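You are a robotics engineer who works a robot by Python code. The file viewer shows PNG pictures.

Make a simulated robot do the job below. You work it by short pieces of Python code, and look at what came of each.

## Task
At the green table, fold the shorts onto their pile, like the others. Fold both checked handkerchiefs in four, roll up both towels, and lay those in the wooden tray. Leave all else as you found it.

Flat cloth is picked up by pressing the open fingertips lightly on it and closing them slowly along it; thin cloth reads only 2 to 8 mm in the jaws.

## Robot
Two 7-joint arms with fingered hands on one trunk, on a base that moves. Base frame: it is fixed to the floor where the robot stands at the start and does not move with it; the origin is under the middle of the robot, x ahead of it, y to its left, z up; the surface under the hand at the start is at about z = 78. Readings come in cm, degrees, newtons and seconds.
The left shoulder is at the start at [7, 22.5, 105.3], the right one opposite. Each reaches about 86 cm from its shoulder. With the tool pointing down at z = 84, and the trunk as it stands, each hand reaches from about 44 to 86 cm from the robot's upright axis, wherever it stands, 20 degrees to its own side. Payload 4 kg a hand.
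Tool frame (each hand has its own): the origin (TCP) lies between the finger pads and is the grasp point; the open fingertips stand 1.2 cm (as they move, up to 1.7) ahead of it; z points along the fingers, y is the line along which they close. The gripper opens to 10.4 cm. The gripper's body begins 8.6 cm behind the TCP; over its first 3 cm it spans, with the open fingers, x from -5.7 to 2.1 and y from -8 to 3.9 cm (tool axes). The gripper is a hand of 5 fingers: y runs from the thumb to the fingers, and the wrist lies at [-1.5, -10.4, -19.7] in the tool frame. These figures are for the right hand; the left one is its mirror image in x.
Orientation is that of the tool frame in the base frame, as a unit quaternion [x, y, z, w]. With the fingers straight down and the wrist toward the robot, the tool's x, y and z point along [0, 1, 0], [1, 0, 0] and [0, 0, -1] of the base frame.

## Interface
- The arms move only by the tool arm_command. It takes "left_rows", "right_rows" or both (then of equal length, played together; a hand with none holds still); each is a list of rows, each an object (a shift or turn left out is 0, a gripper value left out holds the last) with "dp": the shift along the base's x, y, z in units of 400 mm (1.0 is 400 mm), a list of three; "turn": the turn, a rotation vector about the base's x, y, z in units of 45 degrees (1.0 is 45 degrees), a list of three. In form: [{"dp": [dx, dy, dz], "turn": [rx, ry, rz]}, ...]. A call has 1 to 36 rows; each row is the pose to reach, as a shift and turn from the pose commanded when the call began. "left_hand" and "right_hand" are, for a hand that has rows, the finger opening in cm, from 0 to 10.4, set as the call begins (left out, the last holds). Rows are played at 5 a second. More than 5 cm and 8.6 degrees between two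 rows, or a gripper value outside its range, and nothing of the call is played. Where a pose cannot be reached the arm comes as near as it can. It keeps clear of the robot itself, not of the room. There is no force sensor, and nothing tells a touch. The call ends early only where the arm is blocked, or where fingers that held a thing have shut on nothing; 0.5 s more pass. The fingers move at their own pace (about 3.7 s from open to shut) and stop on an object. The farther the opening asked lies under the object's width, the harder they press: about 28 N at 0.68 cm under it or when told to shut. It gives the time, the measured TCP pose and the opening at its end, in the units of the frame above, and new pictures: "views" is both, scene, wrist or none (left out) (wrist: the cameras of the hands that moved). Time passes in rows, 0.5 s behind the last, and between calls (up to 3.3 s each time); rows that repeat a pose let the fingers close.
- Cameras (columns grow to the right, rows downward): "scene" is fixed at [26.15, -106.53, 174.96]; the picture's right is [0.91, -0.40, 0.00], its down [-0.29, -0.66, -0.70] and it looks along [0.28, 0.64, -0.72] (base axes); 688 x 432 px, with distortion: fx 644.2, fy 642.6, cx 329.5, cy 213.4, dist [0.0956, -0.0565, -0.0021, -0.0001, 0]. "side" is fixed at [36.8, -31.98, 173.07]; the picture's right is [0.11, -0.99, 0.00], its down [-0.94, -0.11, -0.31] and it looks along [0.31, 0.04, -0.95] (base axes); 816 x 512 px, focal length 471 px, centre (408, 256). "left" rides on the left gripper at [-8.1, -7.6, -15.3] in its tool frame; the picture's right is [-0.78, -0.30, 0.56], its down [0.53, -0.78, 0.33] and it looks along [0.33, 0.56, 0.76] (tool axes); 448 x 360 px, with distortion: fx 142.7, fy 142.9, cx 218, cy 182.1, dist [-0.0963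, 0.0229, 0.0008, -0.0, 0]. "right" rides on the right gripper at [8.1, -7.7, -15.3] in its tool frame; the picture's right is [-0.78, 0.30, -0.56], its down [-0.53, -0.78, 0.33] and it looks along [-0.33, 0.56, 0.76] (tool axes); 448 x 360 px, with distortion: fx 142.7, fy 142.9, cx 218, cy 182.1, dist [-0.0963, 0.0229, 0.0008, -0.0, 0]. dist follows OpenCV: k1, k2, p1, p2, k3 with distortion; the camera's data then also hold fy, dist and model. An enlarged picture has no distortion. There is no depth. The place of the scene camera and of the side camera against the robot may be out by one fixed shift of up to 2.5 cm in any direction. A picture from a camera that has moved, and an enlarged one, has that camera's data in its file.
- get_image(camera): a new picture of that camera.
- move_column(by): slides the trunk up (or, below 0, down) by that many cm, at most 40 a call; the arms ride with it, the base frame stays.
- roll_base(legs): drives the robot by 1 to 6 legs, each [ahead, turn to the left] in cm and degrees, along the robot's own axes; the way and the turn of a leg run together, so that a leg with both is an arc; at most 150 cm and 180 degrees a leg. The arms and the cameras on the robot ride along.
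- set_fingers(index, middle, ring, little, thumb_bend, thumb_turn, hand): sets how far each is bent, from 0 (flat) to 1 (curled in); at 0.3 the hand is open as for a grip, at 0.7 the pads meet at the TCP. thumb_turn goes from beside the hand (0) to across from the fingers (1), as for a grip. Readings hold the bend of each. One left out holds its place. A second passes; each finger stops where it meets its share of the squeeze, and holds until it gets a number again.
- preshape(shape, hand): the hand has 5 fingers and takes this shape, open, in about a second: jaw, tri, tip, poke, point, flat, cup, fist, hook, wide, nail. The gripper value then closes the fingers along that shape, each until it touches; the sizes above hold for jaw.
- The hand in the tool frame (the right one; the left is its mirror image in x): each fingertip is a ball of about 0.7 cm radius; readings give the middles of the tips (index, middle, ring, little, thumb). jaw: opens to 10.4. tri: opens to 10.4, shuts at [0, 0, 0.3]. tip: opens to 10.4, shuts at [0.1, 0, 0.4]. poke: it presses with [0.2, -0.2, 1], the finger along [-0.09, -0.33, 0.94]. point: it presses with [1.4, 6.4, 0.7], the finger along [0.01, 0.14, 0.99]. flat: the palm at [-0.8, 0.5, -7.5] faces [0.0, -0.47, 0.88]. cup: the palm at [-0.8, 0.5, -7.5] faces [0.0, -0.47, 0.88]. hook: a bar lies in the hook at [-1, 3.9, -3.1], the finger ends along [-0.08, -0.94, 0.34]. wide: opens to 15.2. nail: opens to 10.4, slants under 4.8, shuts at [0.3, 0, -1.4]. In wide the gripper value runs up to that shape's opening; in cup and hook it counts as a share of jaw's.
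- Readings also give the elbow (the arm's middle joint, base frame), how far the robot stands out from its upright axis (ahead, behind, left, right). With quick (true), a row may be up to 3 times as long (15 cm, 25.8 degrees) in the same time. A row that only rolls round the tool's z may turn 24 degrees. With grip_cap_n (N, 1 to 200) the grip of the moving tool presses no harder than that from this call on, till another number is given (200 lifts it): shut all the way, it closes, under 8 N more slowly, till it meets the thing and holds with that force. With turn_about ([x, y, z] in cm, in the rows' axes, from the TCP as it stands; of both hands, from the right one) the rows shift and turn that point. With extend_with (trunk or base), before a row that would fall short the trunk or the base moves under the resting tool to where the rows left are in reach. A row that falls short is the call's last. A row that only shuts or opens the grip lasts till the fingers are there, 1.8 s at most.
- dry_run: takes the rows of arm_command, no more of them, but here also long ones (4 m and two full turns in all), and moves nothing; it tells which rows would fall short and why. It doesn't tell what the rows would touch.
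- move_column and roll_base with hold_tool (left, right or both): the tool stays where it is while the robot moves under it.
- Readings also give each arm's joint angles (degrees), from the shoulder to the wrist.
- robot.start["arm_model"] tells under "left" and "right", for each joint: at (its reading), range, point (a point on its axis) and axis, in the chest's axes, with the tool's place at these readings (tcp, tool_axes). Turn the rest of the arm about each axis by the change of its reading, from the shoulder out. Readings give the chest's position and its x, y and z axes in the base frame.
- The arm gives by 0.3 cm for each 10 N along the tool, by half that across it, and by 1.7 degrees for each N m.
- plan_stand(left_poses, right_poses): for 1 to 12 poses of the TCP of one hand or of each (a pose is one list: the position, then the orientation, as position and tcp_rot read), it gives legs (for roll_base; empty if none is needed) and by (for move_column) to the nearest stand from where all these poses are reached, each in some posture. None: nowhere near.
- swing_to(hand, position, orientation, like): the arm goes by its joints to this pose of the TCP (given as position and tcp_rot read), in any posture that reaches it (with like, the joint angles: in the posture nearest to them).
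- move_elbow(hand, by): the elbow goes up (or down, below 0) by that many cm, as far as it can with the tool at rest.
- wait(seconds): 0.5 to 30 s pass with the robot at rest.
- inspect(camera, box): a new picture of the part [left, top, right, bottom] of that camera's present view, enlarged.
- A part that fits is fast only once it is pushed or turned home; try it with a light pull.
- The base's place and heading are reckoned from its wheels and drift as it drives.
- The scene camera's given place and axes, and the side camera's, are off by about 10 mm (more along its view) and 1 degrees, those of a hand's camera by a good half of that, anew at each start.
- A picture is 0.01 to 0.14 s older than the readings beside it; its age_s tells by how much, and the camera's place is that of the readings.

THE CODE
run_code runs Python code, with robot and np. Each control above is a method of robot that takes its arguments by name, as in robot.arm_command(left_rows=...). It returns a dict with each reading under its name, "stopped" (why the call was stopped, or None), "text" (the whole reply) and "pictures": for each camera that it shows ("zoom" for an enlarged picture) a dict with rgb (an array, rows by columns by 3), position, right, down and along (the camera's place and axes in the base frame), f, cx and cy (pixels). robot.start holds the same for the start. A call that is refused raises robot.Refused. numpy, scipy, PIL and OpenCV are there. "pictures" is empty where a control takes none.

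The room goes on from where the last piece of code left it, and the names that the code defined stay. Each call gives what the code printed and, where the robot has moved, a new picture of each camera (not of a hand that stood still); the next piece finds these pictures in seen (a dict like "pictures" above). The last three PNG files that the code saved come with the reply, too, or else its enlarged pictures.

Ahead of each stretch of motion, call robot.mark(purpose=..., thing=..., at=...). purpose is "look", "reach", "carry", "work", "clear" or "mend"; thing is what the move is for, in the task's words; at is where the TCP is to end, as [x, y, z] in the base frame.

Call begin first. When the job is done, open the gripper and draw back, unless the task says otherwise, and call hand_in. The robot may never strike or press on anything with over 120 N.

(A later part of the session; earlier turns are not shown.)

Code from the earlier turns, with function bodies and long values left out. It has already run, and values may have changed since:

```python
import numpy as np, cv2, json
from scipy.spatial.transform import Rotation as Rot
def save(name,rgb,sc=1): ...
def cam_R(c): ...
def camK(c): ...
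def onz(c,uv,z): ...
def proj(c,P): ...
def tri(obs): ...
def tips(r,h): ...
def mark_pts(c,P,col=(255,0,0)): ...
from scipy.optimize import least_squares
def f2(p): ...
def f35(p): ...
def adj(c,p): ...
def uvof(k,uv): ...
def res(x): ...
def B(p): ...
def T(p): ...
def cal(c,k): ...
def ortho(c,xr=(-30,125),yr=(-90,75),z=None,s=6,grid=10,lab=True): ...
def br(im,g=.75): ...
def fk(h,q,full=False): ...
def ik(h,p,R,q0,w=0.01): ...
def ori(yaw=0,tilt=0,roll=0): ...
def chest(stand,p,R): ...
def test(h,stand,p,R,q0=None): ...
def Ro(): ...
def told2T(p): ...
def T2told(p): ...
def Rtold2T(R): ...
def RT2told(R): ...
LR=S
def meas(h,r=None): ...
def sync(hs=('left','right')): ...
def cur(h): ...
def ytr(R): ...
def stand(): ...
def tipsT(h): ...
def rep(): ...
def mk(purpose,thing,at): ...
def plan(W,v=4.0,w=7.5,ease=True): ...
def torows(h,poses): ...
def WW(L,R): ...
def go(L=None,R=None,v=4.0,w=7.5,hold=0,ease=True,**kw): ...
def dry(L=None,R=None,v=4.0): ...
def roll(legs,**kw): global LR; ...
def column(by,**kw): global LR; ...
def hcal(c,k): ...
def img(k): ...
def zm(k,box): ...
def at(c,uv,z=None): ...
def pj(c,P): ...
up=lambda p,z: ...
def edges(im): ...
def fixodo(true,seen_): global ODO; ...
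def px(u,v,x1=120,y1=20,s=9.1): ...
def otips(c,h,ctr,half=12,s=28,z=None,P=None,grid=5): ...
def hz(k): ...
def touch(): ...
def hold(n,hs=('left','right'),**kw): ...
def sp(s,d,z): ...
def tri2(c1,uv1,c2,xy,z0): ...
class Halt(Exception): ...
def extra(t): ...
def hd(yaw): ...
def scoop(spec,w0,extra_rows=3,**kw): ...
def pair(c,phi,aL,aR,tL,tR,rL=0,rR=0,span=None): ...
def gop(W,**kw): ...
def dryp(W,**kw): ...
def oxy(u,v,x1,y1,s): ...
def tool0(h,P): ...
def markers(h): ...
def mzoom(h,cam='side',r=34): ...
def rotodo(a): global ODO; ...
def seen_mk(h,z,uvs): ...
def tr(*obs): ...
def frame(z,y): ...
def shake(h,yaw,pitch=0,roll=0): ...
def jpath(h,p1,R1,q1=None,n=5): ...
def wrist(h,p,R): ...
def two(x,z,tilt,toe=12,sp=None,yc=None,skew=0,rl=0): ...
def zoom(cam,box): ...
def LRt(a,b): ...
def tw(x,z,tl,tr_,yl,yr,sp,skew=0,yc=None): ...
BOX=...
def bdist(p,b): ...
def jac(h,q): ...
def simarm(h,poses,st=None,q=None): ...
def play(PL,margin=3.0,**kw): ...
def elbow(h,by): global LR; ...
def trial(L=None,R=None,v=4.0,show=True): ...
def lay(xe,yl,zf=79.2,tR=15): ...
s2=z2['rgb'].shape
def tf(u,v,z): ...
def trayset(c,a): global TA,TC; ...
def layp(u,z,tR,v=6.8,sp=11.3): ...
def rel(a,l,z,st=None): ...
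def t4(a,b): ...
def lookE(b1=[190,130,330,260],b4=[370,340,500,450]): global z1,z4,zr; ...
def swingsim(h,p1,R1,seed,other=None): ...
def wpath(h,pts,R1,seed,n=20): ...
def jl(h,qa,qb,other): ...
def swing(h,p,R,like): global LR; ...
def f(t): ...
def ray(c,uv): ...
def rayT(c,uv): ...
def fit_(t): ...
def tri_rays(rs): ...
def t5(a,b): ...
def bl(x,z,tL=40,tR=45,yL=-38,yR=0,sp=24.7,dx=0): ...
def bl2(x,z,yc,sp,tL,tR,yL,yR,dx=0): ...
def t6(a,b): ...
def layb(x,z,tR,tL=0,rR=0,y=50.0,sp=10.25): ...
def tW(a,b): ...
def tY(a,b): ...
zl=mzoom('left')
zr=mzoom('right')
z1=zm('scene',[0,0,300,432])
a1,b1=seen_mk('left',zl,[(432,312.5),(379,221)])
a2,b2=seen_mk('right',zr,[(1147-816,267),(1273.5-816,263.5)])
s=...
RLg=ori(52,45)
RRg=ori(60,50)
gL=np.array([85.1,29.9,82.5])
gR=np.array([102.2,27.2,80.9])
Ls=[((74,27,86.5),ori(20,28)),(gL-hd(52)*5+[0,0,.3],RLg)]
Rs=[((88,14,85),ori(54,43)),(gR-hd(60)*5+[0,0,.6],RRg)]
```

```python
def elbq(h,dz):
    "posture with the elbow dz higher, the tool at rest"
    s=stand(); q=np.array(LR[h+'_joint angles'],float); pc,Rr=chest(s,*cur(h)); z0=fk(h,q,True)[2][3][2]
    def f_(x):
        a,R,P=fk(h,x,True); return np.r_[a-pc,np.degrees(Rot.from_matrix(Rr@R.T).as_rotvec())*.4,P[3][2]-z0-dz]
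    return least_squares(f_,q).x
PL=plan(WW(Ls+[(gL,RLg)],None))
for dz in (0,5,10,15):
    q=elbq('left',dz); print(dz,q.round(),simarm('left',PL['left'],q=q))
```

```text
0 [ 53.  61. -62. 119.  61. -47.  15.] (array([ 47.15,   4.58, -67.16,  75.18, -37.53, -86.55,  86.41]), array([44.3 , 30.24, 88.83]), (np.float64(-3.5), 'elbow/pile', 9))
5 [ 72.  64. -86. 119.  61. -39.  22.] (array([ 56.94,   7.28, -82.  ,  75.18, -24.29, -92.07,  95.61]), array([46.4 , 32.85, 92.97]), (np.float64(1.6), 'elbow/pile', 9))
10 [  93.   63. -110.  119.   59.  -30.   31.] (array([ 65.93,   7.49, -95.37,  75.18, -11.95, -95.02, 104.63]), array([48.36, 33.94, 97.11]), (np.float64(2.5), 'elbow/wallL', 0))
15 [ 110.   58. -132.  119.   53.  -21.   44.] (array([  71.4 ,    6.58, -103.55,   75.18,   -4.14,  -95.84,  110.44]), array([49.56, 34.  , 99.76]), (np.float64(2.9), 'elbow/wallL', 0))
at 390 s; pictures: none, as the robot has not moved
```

```python
import inspect as _insp
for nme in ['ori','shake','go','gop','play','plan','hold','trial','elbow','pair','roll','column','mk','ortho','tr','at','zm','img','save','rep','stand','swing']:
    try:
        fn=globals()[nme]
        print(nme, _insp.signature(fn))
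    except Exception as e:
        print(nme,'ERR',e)
print(Ls); print(Rs)
print(BOX)
rep()
s=img('side'); save('side_now',s['rgb'],1.5)
s2=img('scene'); save('scene_now',s2['rgb'],1.5)
```

```text
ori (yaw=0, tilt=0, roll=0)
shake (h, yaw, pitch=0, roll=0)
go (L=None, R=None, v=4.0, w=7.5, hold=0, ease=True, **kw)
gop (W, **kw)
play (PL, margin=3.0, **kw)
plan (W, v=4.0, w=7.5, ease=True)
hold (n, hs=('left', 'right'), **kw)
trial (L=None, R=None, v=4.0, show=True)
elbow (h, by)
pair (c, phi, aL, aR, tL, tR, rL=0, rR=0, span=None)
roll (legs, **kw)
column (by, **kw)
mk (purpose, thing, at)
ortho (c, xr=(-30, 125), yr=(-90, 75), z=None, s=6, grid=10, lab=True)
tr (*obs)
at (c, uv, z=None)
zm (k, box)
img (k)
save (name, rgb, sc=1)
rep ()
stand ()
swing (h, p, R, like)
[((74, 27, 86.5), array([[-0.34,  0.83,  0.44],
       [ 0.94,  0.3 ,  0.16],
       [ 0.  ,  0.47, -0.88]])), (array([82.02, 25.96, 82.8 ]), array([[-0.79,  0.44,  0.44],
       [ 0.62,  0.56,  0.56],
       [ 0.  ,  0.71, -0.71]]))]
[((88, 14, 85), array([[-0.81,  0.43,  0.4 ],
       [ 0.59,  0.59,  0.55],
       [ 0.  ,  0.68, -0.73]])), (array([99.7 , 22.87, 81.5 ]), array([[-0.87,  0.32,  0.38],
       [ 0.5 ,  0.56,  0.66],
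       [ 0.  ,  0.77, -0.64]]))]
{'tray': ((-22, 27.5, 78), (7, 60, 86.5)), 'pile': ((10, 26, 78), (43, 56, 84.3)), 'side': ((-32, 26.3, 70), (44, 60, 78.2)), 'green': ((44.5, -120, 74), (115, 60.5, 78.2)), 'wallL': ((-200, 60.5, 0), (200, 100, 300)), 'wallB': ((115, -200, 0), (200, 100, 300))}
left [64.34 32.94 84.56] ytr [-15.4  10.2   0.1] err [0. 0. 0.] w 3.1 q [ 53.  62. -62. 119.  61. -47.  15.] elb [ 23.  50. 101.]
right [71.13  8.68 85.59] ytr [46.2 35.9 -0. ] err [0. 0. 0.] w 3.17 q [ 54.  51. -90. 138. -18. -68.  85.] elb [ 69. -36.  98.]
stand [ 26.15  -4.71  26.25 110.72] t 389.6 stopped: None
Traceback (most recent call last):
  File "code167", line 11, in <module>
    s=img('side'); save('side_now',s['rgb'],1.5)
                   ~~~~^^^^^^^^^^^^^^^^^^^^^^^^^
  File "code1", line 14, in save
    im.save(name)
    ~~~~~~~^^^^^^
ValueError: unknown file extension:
at 390 s; pictures: none, as the robot has not moved
```

```python
s=img('side'); save('side_now.png',s['rgb'],1.5)
s2=img('scene'); save('scene_now.png',s2['rgb'],1.5)
l=img('left'); r=img('right')
save('hands_now.png',np.hstack([l['rgb'],r['rgb']]),1.5)
```

```text
at 390 s; pictures: side_now.png, scene_now.png, hands_now.png
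```

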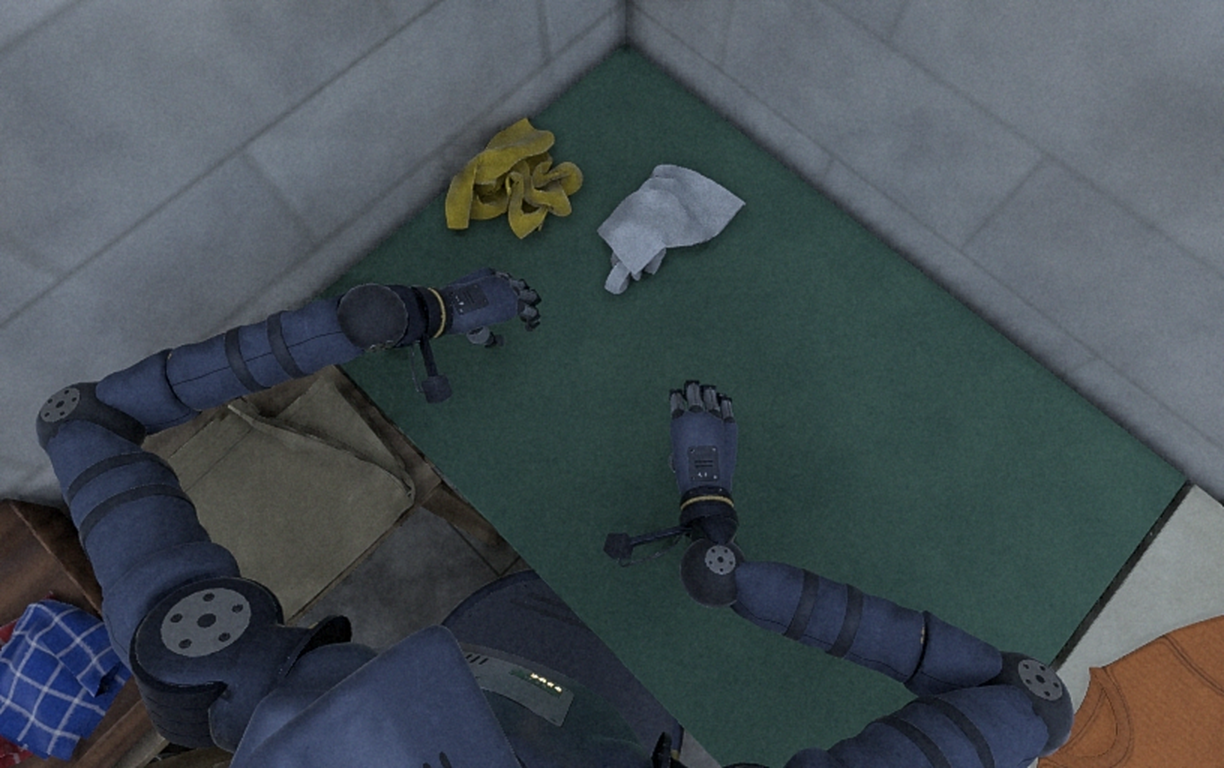

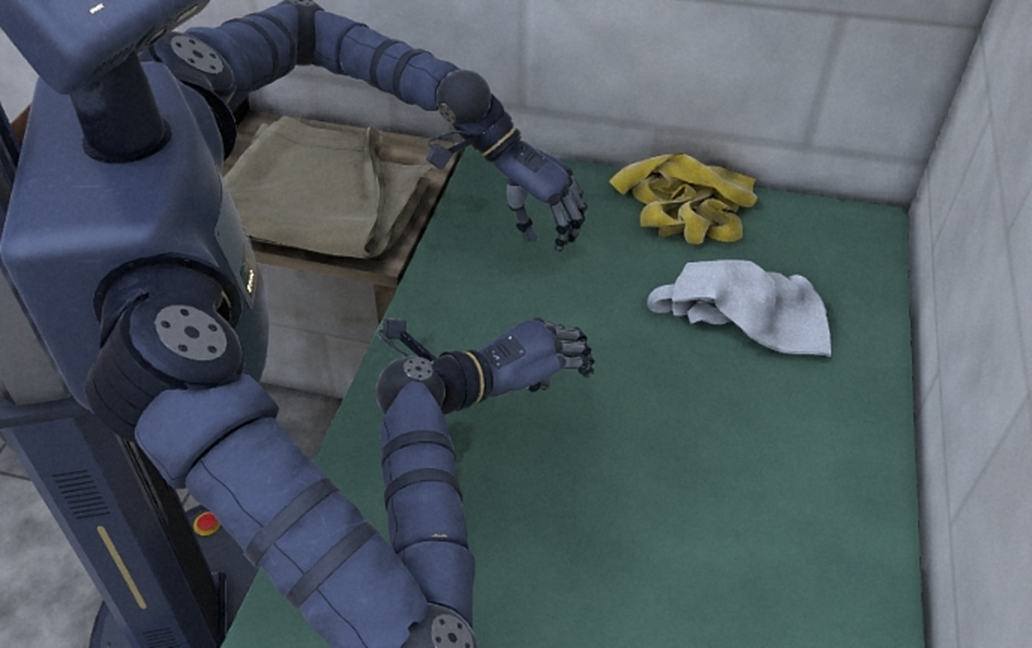

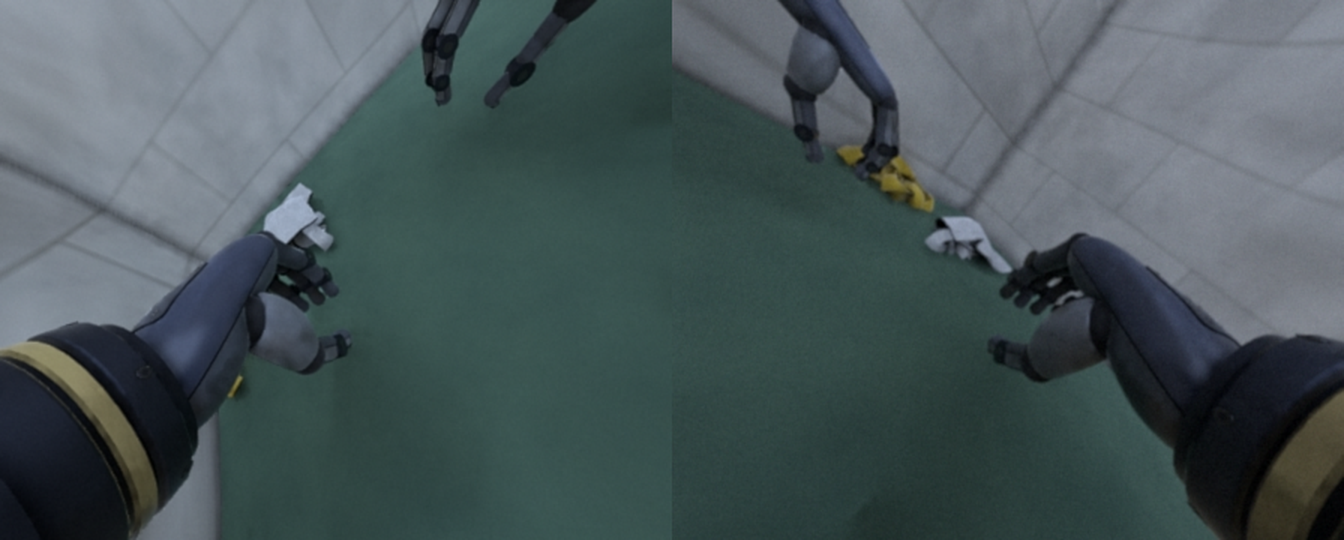

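```python
z1=zm('side',[385,95,515,210]); save('w_side.png',z1['rgb'],1)
z2=zm('scene',[415,155,570,250]); save('w_scene.png',z2['rgb'],1)
for nm,p in [('P',(83.1,28.2,81.85)),('Q',(104.1,25.2,80.1)),('gL',gL),('gR',gR)]:
    print(nm,p,pj(z1,np.array(p)),pj(z2,np.array(p)))
import types
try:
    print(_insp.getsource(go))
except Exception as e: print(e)
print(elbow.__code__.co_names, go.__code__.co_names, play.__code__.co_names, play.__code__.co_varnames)
```

```text
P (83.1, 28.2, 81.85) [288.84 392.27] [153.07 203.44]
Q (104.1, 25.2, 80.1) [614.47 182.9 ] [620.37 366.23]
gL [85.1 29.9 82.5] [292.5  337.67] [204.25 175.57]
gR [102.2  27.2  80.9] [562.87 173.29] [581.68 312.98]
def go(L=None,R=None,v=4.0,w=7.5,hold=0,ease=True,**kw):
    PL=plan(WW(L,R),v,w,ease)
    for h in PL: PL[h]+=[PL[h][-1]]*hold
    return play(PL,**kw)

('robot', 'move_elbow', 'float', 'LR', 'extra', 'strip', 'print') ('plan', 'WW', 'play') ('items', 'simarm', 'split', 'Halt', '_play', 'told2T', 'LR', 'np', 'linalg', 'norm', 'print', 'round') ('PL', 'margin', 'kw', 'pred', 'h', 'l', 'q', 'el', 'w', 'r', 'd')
at 390 s; pictures: w_side.png, w_scene.png
```

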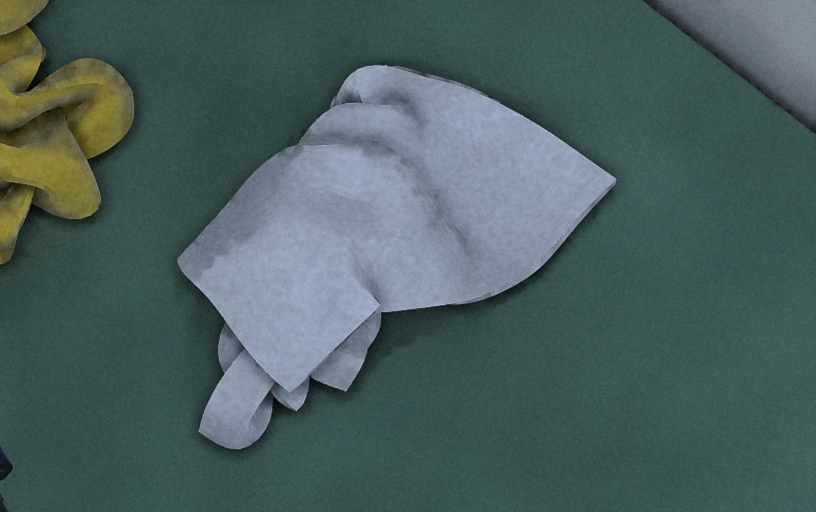

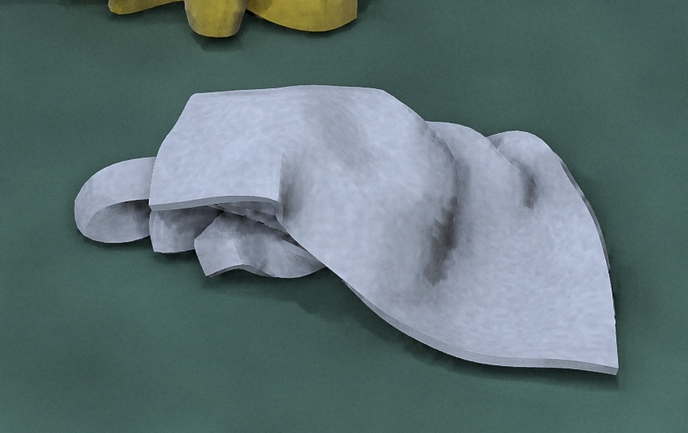

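```python
mk('reach','white towel',gL)
elbow('left',9)
rep()
trial(Ls,Rs)
```

```text
left [64.38 32.96 84.48] ytr [-15.3  10.2   0.1] err [ 0.04  0.02 -0.08] w 3.1 q [  90.   63. -106.  119.   60.  -32.   29.] elb [ 25.  52. 110.]
right [71.15  8.69 85.47] ytr [46.2 35.9 -0. ] err [ 0.02  0.   -0.12] w 3.17 q [ 54.  51. -90. 138. -18. -68.  85.] elb [ 69. -36.  98.]
stand [ 26.2   -4.7   26.25 110.56] t 391.1 stopped: None
12 rows: every row is in reach
    left [  64.    7.  -95.   83.  -15. -103.  103.] [48. 33. 96.] (np.float64(2.5), 'elbow/wallL', 0)
    right [ 46.  16. -40.  53. -52.  15.  89.] [ 68. -18.  89.] (np.float64(3.0), 'wrist/green', 11)
at 391 s; pictures: scene, side
```

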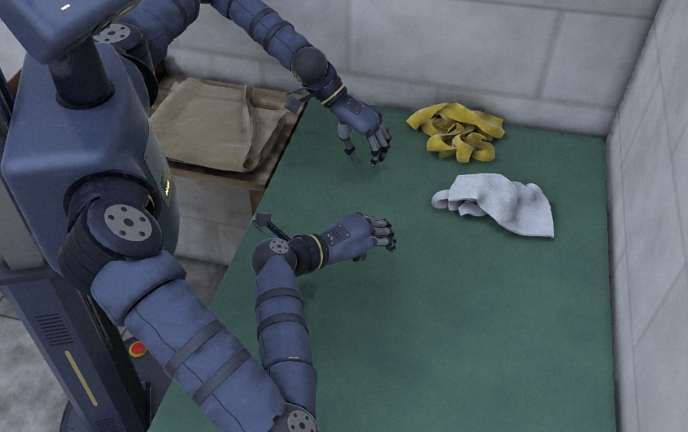

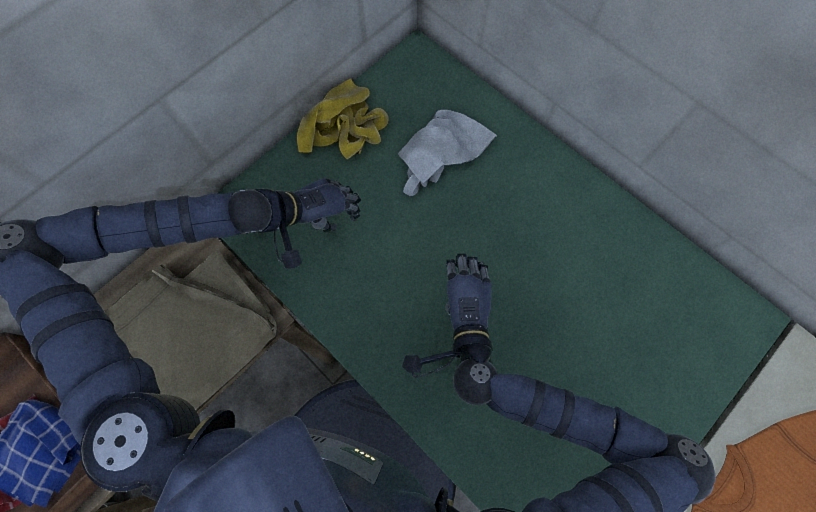

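```python
for nm,a,b in [('loop tip',(200,432),(75,212)),('fold2',(297,409),(152,250)),('fold3',(346,390),(205,274)),('P',(289,391),(150,206)),('notch',(379,305),(279,197)),('far-left',(178,262),(191,95))]:
    print(nm,tr((z1,a),(z2,b)))
PL=plan(WW(Ls,Rs),4.0,7.5,True)
for p,R in PL['left']:
    th=p+R@np.array([0,-2.2,0.3]); fi=p+R@np.array([0,2.2,0.4])
    print(np.round(p,1),np.round(th,1),np.round(fi,1))
```

```text
[79.77 31.1  77.8 ] [0.25 0.25]
loop tip [79.77 31.1  77.8 ]
[83.58 28.05 79.24] [0.19 0.19]
fold2 [83.58 28.05 79.24]
[86.07 27.05 79.3 ] [0.14 0.14]
fold3 [86.07 27.05 79.3 ]
[83.08 28.2  81.77] [0.12 0.12]
P [83.08 28.2  81.77]
[88.44 27.47 84.35] [0.03 0.03]
notch [88.44 27.47 84.35]
[84.22 37.03 81.25] [0.53 0.53]
far-left [84.22 37.03 81.25]
[65.2 32.2 85. ] [63.2 32.7 84.2] [67.4 31.7 85. ]
[67.  30.8 85.6] [64.9 31.1 84.8] [69.2 30.6 85.8]
[68.7 29.6 86. ] [66.7 29.6 85.1] [70.9 29.6 86.3]
[70.3 28.5 86.3] [68.4 28.3 85.2] [72.5 28.7 86.7]
[72.  27.7 86.5] [70.1 27.3 85.3] [74.1 28.1 87. ]
[73.6 27.1 86.5] [71.9 26.5 85.2] [75.6 27.8 87.2]
[75.2 26.8 86.4] [73.6 26.  85. ] [77.1 27.6 87.2]
[76.8 26.5 86. ] [75.3 25.6 84.5] [78.5 27.5 86.9]
[78.3 26.2 85.3] [77.  25.3 83.8] [79.9 27.4 86.3]
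[79.8 26.1 84.5] [78.7 25.1 82.8] [81.2 27.4 85.6]
[81.3 26.  83.4] [80.4 24.9 81.7] [82.5 27.4 84.6]
[82.  26.  82.8] [81.2 24.9 81. ] [83.2 27.4 84.1]
at 391 s; pictures: none, as the robot has not moved
```

```python
go(Ls,Rs,margin=2)
rep()
l=img('left'); r=img('right')
a=zm('left',[150,110,330,255]); b=zm('right',[118,110,298,255])
save('hands_z.png',np.hstack([a['rgb'],b['rgb']]),1.3)
z1=zm('side',[365,95,535,230]); save('w_side.png',z1['rgb'],1)
z2=zm('scene',[395,145,590,270]); save('w_scene.png',z2['rgb'],1.2)
```

```text
left [82.06 25.91 82.69] ytr [51.8 44.7  0.1] err [ 0.04 -0.05 -0.11] w 3.13 q [  63.    7.  -94.   83.  -15. -103.  102.] elb [48. 33. 96.]
right [99.67 22.91 81.38] ytr [59.9 49.8 -0. ] err [-0.03  0.04 -0.12] w 3.17 q [ 47.  16. -42.  53. -48.  13.  86.] elb [ 68. -18.  90.]
stand [ 26.19  -4.7   26.25 110.59] t 394.5 stopped: None
at 395 s; pictures: scene, right, left, side, hands_z.png, w_side.png, w_scene.png
```

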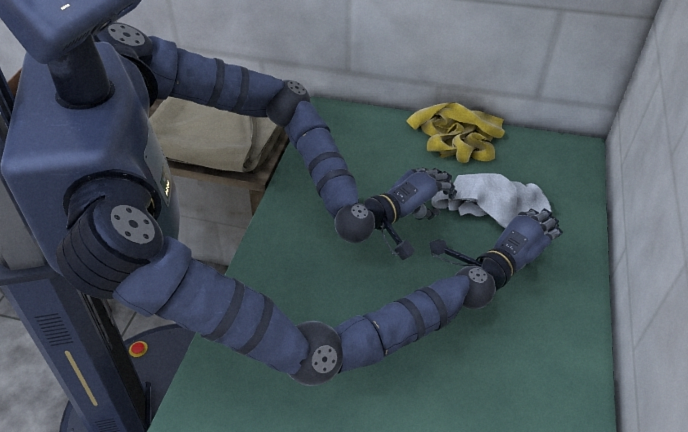

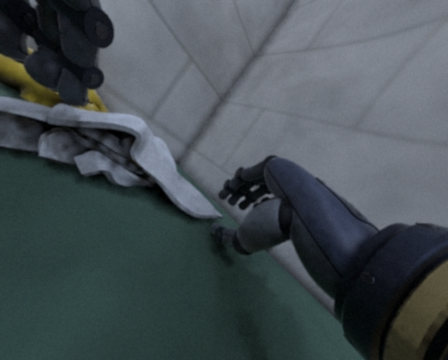

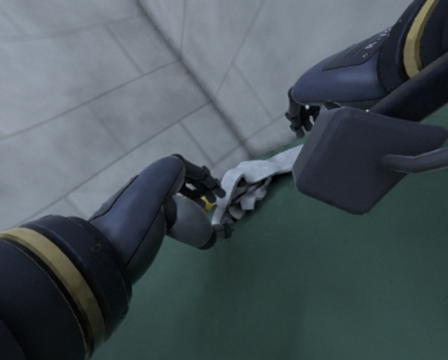

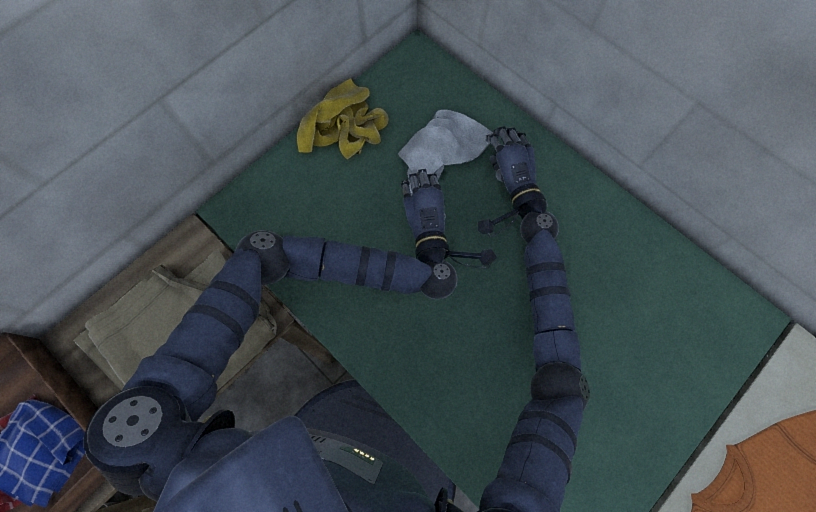

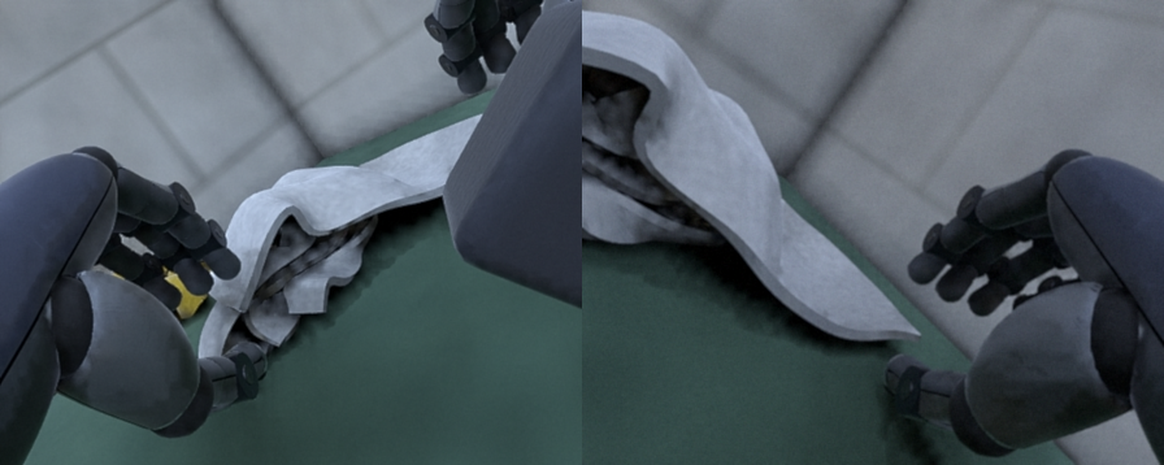

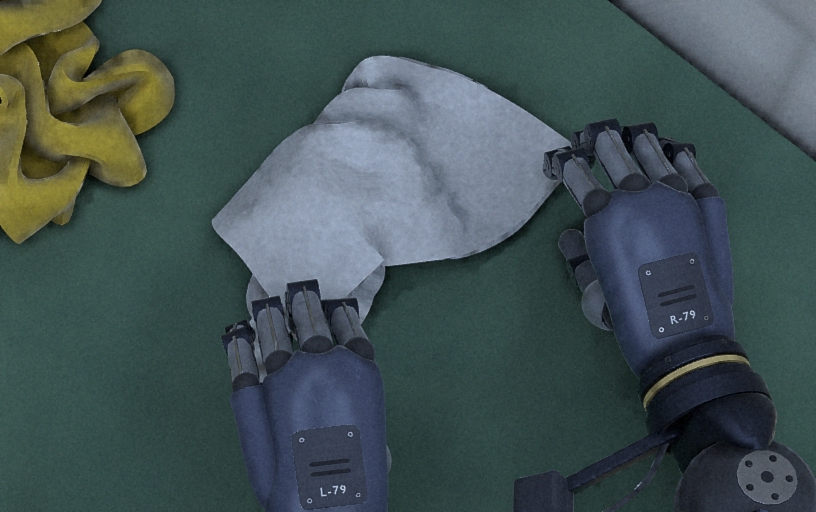

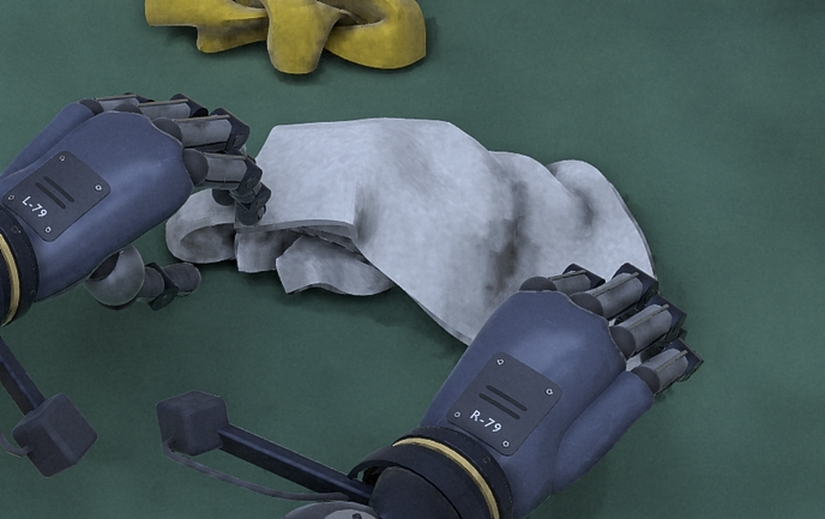

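```python
print(pj(a,np.array([83.1,28.2,81.85]))*1.3, pj(b,np.array([104.1,25.2,80.1]))*1.3+[582,0])
print(tipsT('left')); print(tipsT('right'))
for h,c,off in (('left',a,0),('right',b,582)):
    for t in tipsT(h): print(h,np.round(pj(c,np.array(t))*1.3+[off,0]))
a2=zm('left',[195,165,275,230]); b2=zm('right',[170,185,250,250])
save('hands_z2.png',np.hstack([a2['rgb'],b2['rgb']]),1.4)
```

```text
[234.48 304.4 ] [924.97 325.46]
[[83.68 27.01 83.96]
 [82.28 28.   83.91]
 [80.76 28.84 84.21]
 [79.19 29.18 85.24]
 [81.23 24.85 80.85]]
[[100.06  24.81  82.86]
 [101.49  23.93  82.86]
 [102.87  22.77  83.14]
 [103.79  21.38  84.13]
 [ 99.07  21.82  79.39]]
left [226. 263.]
left [198. 283.]
left [165. 299.]
left [125. 304.]
left [247. 361.]
right [919. 267.]
right [947. 285.]
right [981. 301.]
right [1023.  305.]
right [901. 371.]
at 395 s; pictures: hands_z2.png
```

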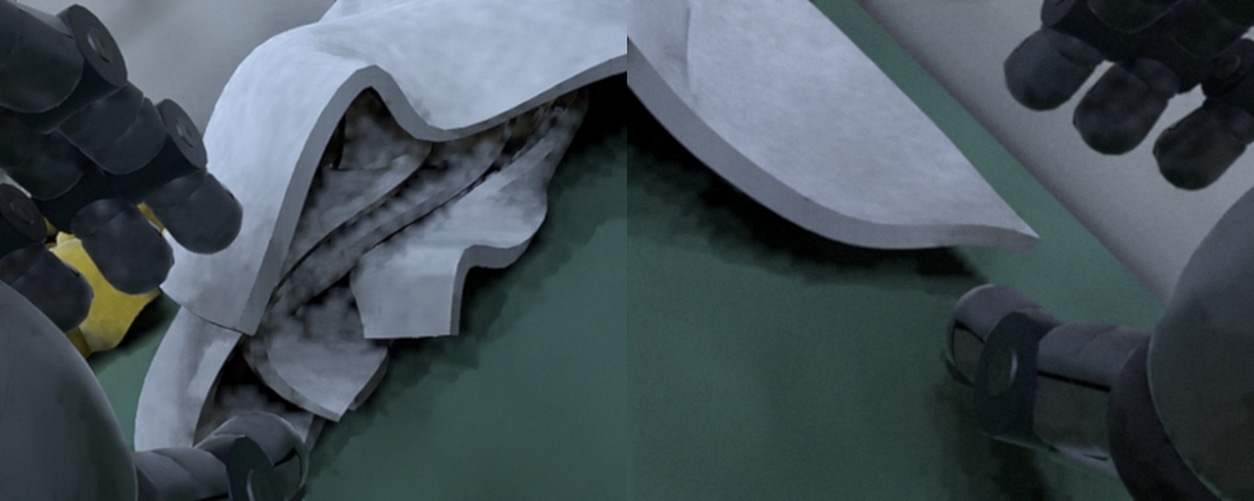

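```python
def nearest(c,uv,p):
    o,d=rayT(c,uv)
    d=d/np.linalg.norm(d); t=(np.array(p)-o)@d
    return o+t*d, o, d
print(nearest(a2,(250/1.4,333/1.4),(83.1,28.2,81.8)))
print(nearest(b2,((1037-627)/1.4,240/1.4),(104.1,25.2,80.1)))
print(pj(a2,np.array(tipsT('left')[0]))*1.4, pj(a2,np.array(tipsT('left')[4]))*1.4)
print(pj(b2,np.array(tipsT('right')[0]))*1.4+[627,0], pj(b2,np.array(tipsT('right')[4]))*1.4+[627,0])
# edge points near P from the scene+left cam
print(tr((a2,(372/1.4,68/1.4)),(z2,(355/1.2,222/1.2))))
```

```text
(array([83.21, 28.  , 81.31]), array([78.33,  8.66, 88.29]), array([ 0.23,  0.92, -0.33]))
(array([104.07,  24.96,  79.5 ]), array([84.51, 13.39, 85.13]), array([ 0.84,  0.49, -0.24]))
[202.62 210.92] [257.3  457.95]
[1031.62   64.93] [987.92 325.19]
[88.58 27.99 83.66] [0.11 0.11]
[88.58 27.99 83.66]
at 395 s; pictures: none, as the robot has not moved
```

```python
def curve_match(c1,pts1,c2,curve2,zs=np.arange(77.5,86,0.05)):
    cv=np.array(curve2,float)
    dense=np.vstack([np.linspace(cv[i],cv[i+1],40) for i in range(len(cv)-1)])
    out=[]
    for uv in pts1:
        best=None
        for z in zs:
            p=at(c1,uv,z); p=np.array([p[0],p[1],z])
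            u=pj(c2,p); d=np.min(np.linalg.norm(dense-u,axis=1))
            if best is None or d<best[0]: best=(d,p)
        out.append(best[1]); print(uv,np.round(best[1],2),round(best[0],1))
    return out
cvR=[((x-627)/1.4,y/1.4) for x,y in [(1037,238),(1000,236),(950,236),(900,238),(860,233),(820,220),(780,200),(740,172),(700,135),(660,95),(630,62)]]
_=curve_match(z1,[(553,184),(540,203),(525,222),(510,238),(490,250),(470,257),(430,261)],b2,cvR)
cvL=[(x/1.4,y/1.4) for x,y in [(250,333),(262,280),(280,220),(300,165),(330,112),(355,80),(372,72)]]
print(at(z1,(384,262),83.7))
```

```text
(553, 184) [102.16  25.67  78.7 ] 0.3
(540, 203) [100.67  25.38  78.6 ] 0.4
(525, 222) [99.02 25.14 78.65] 0.1
(510, 238) [97.44 24.98 78.9 ] 0.6
(490, 250) [95.81 25.18 79.25] 0.7
(470, 257) [94.37 25.56 79.75] 0.2
(430, 261) [92.69 27.18 79.4 ] 80.1
[88.7  27.59 83.7 ]
at 395 s; pictures: none, as the robot has not moved
```

```python
cvR2=[((x-627)/1.4,y/1.4) for x,y in [(1037,236),(1000,195),(950,140),(900,85),(860,40),(825,0)]]
_=curve_match(z1,[(560,136),(545,124),(530,113),(510,100)],b2,cvR2)
for uv in [(250,270),(235,250),(214,222)]:
    print(np.round(at(z1,uv,81.2),1))
```

```text
(560, 136) [104.51  27.34  79.5 ] 0.6
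(545, 124) [104.49  28.53  79.55] 0.4
(530, 113) [104.38  29.67  79.65] 0.6
(510, 100) [104.16  31.13  79.75] 0.3
[84.1 33.6 81.2]
[84.4 35.2 81.2]
[84.9 37.4 81.2]
at 395 s; pictures: none, as the robot has not moved
```

```python
gL=np.array([85.4,29.9,82.8]); gR=np.array([102.8,27.6,81.0])
L=[((83.2,27.0,82.75),RLg),((84.2,28.2,82.75),RLg),((84.9,29.2,82.8),RLg),(gL,RLg)]
R=[((104.8,24.0,81.15),RRg),((105.2,26.2,81.0),RRg),((104.3,27.5,81.0),RRg),(gR,RRg)]
trial(L,R,v=1.6)
```

```text
8 rows: right hand would fall short: row 5, 6, 7 (row 5: the arm is stretched; short by 1.1 cm and 0.0 degrees; another posture of the arm reaches the last pose; with extend_with the robot looks for a place from which the rows are in reac
    left [ 65.   7. -93.  75. -14. -95. 103.] [48. 34. 96.] (np.float64(5.8), 'elbow/pile', 0)
    right [ 156.  147.  147.    2.  164. -113.  172.] [ 41. -41.  84.] (np.float64(-4.7), 'fore/green', 6)
at 395 s; pictures: scene, side
```

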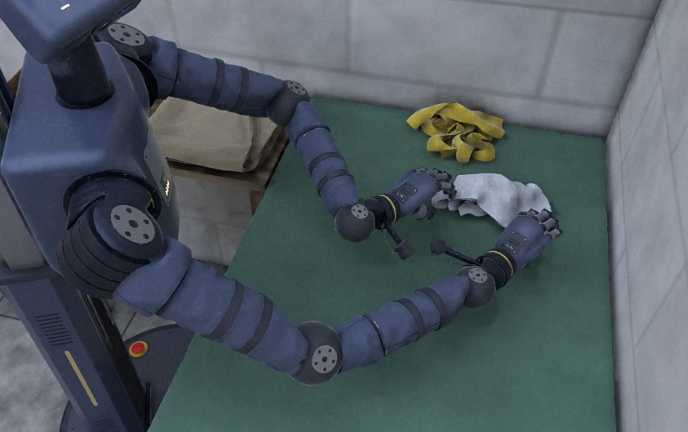

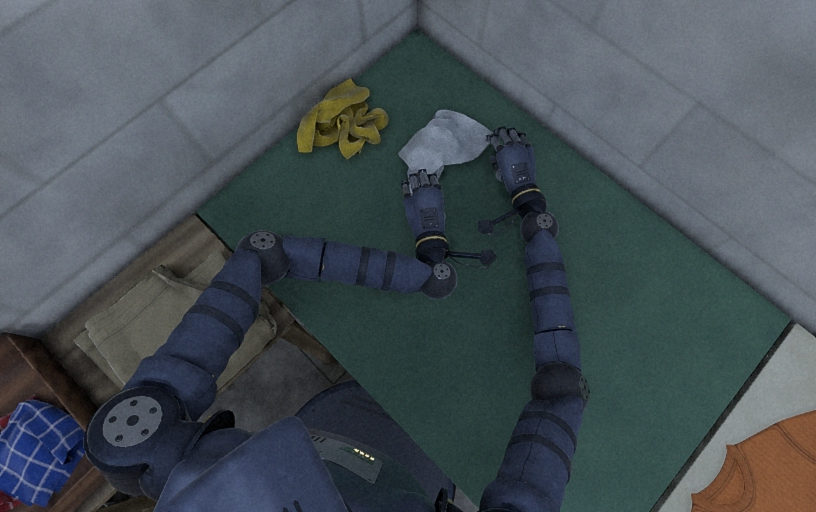

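```python
print(robot.start['arm_model']['right'].keys() if hasattr(robot.start['arm_model']['right'],'keys') else '')
sh=np.array([42.4,-21.8,110.6])
for yaw in (60,52,46,40):
    for tilt in (50,45):
        Rr=ori(yaw,tilt)
        for p in [(105.0,26.4,81.0),(102.8,27.6,81.0),(99.67,22.91,81.38)]:
            w=np.array(p)+Rr@np.array([-1.5,-10.4,-19.7])
            print(yaw,tilt,p,round(np.linalg.norm(w-sh),1),end=' | ')
        print()
```

```text
dict_keys(['at', 'range', 'point', 'axis', 'slides', 'tcp', 'tool_axes'])
60 50 (105.0, 26.4, 81.0) 65.2 | 60 50 (102.8, 27.6, 81.0) 63.9 | 60 50 (99.67, 22.91, 81.38) 59.2 | 
60 45 (105.0, 26.4, 81.0) 64.9 | 60 45 (102.8, 27.6, 81.0) 63.6 | 60 45 (99.67, 22.91, 81.38) 58.8 | 
52 50 (105.0, 26.4, 81.0) 63.8 | 52 50 (102.8, 27.6, 81.0) 62.6 | 52 50 (99.67, 22.91, 81.38) 57.8 | 
52 45 (105.0, 26.4, 81.0) 63.5 | 52 45 (102.8, 27.6, 81.0) 62.3 | 52 45 (99.67, 22.91, 81.38) 57.4 | 
46 50 (105.0, 26.4, 81.0) 63.0 | 46 50 (102.8, 27.6, 81.0) 61.9 | 46 50 (99.67, 22.91, 81.38) 57.0 | 
46 45 (105.0, 26.4, 81.0) 62.7 | 46 45 (102.8, 27.6, 81.0) 61.7 | 46 45 (99.67, 22.91, 81.38) 56.7 | 
40 50 (105.0, 26.4, 81.0) 62.5 | 40 50 (102.8, 27.6, 81.0) 61.6 | 40 50 (99.67, 22.91, 81.38) 56.6 | 
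40 45 (105.0, 26.4, 81.0) 62.3 | 40 45 (102.8, 27.6, 81.0) 61.3 | 40 45 (99.67, 22.91, 81.38) 56.2 |
at 395 s; pictures: none, as the robot has not moved
```

```python
def tcp_from_thumb(th,R): return np.array(th)-R@np.array([0,-2.25,0.3])
R46=ori(46,50); R48=ori(48,50)
print(tcp_from_thumb((0,0,0),R46))
R=[(tcp_from_thumb((103.6,22.7,79.2),ori(48,50)),ori(48,50)),(tcp_from_thumb((104.2,24.9,79.03),R46),R46),(tcp_from_thumb((103.4,26.2,79.03),R46),R46),(tcp_from_thumb((101.9,26.5,79.03),R48),R48)]
for p,_ in R: print(np.round(p,2))
trial(L,R,v=1.6)
```

```text
[0.85 0.88 1.92]
[104.41  23.6   81.12]
[105.05  25.78  80.95]
[104.25  27.08  80.95]
[102.71  27.4   80.95]
8 rows: every row is in reach
    left [ 65.   7. -93.  75. -14. -95. 103.] [48. 34. 96.] (np.float64(5.9), 'elbow/pile', 0)
    right [ 50.   0. -25.  37. -51.   8.  69.] [66. -9. 91.] (np.float64(2.4), 'wrist/green', 4)
at 395 s; pictures: scene, side
```

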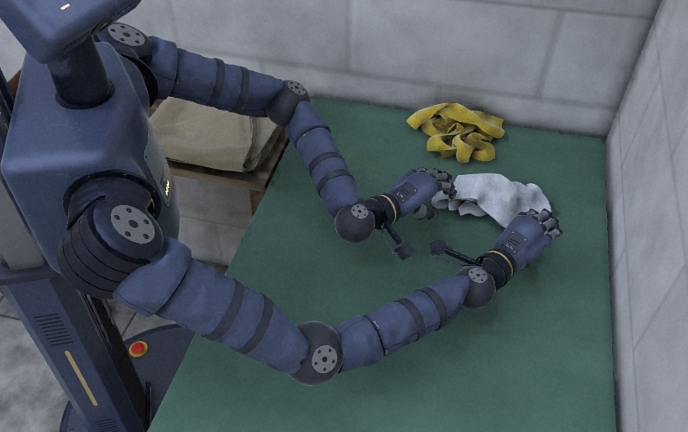

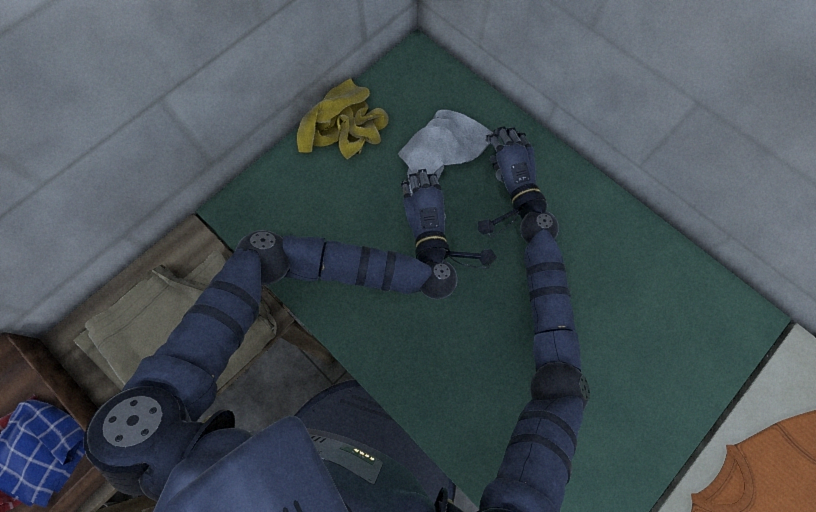

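```python
mk('reach','white towel',gL)
go(L,R,v=1.6,margin=2)
rep()
a2=zm('left',[185,155,285,235]); b2=zm('right',[160,170,260,250])
save('hands_z2.png',np.hstack([a2['rgb'],b2['rgb']]),1.4)
z1=zm('side',[365,95,535,230]); save('w_side.png',z1['rgb'],1)
z2=zm('scene',[395,145,590,270]); save('w_scene.png',z2['rgb'],1.2)
```

```text
left [85.43 29.86 82.71] ytr [51.8 44.7  0.1] err [ 0.03 -0.04 -0.09] w 3.13 q [ 65.   7. -93.  75. -14. -94. 103.] elb [48. 34. 97.]
right [102.68  27.42  80.8 ] ytr [47.9 49.9  0. ] err [-0.03  0.02 -0.15] w 3.17 q [ 50.  -0. -24.  37. -49.   8.  67.] elb [65. -9. 91.]
stand [ 26.2   -4.7   26.25 110.71] t 396.8 stopped: None
at 397 s; pictures: scene, right, left, side, hands_z2.png, w_side.png, w_scene.png
```

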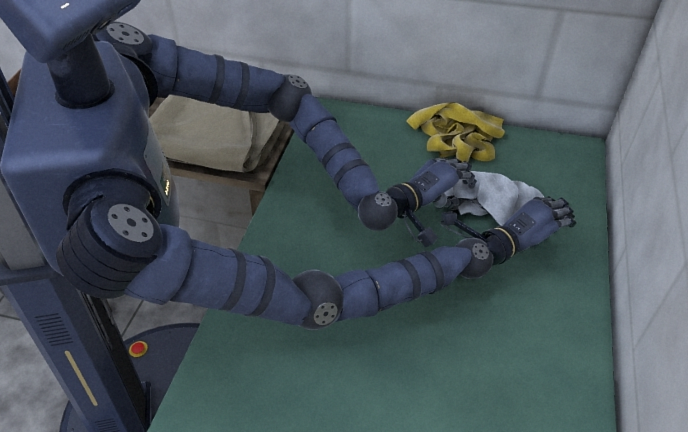

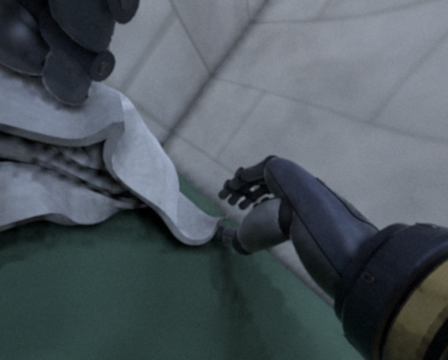

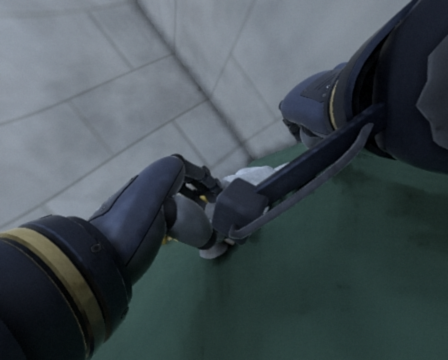

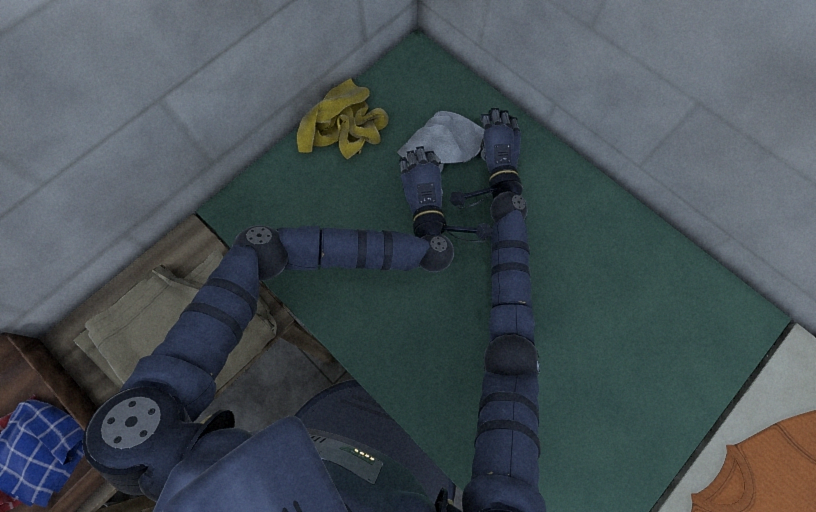

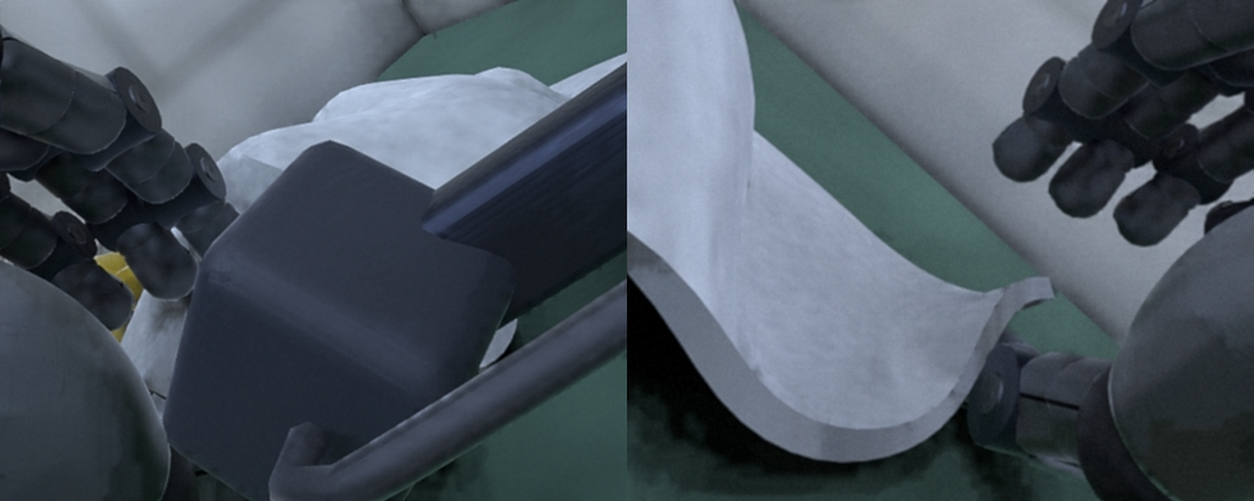

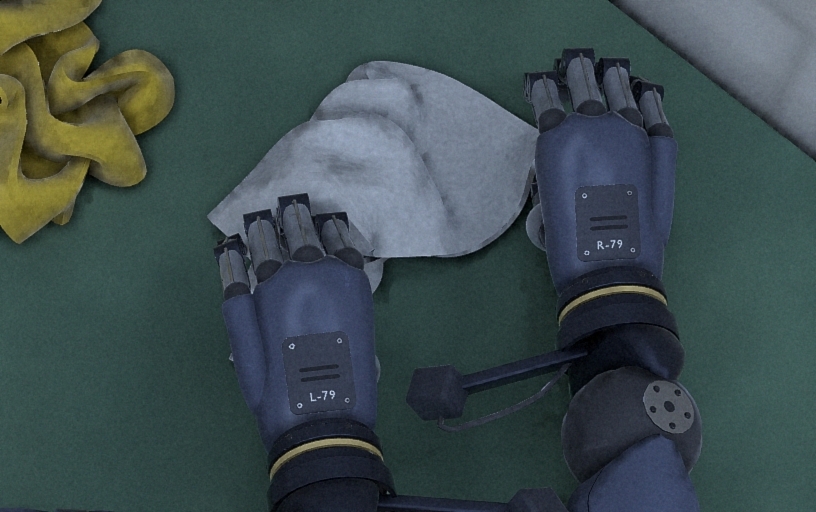

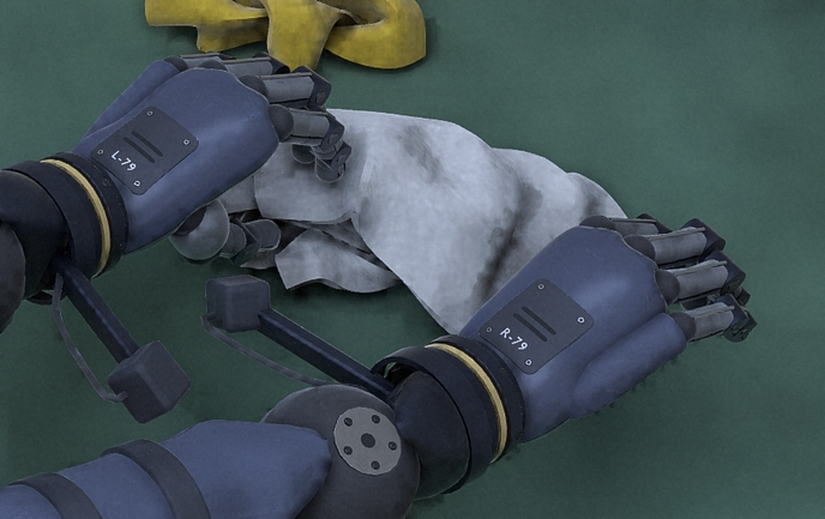

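```python
z3=zm('scene',[430,175,495,225]); save('w_scene.png',z3['rgb'],1.2)
b3=zm('right',[195,195,255,250]); b4=zm('right',[0,30,170,240])
save('hands_z2.png',b3['rgb'],1.6); save('hands_z3.png',b4['rgb'],1.6)
for t in tipsT('left'): print(np.round(t,1),np.round(pj(z3,np.array(t))*1.2))
for t in tipsT('right'): print(np.round(t,1),np.round(pj(b3,np.array(t))*1.6))
p,Rr=meas('right')[:2] if isinstance(meas('right'),tuple) else (None,None)
print(pj(b3,p+Rr@np.array([0,0,0.35]))*1.6)
```

```text
[87. 31. 84.] [511. 119.]
[85.7 31.9 83.9] [445.  74.]
[84.1 32.8 84.2] [375.  21.]
[82.6 33.1 85.3] [304. -42.]
[84.6 28.8 80.9] [349. 284.]
[103.5  29.2  82.3] [326. -12.]
[104.7  28.   82.3] [421.  50.]
[105.8  26.6  82.6] [535. 103.]
[106.4  25.1  83.5] [677. 118.]
[101.9  26.5  78.8] [267. 339.]
[318.87 161.85]
at 397 s; pictures: w_scene.png, hands_z2.png, hands_z3.png
```

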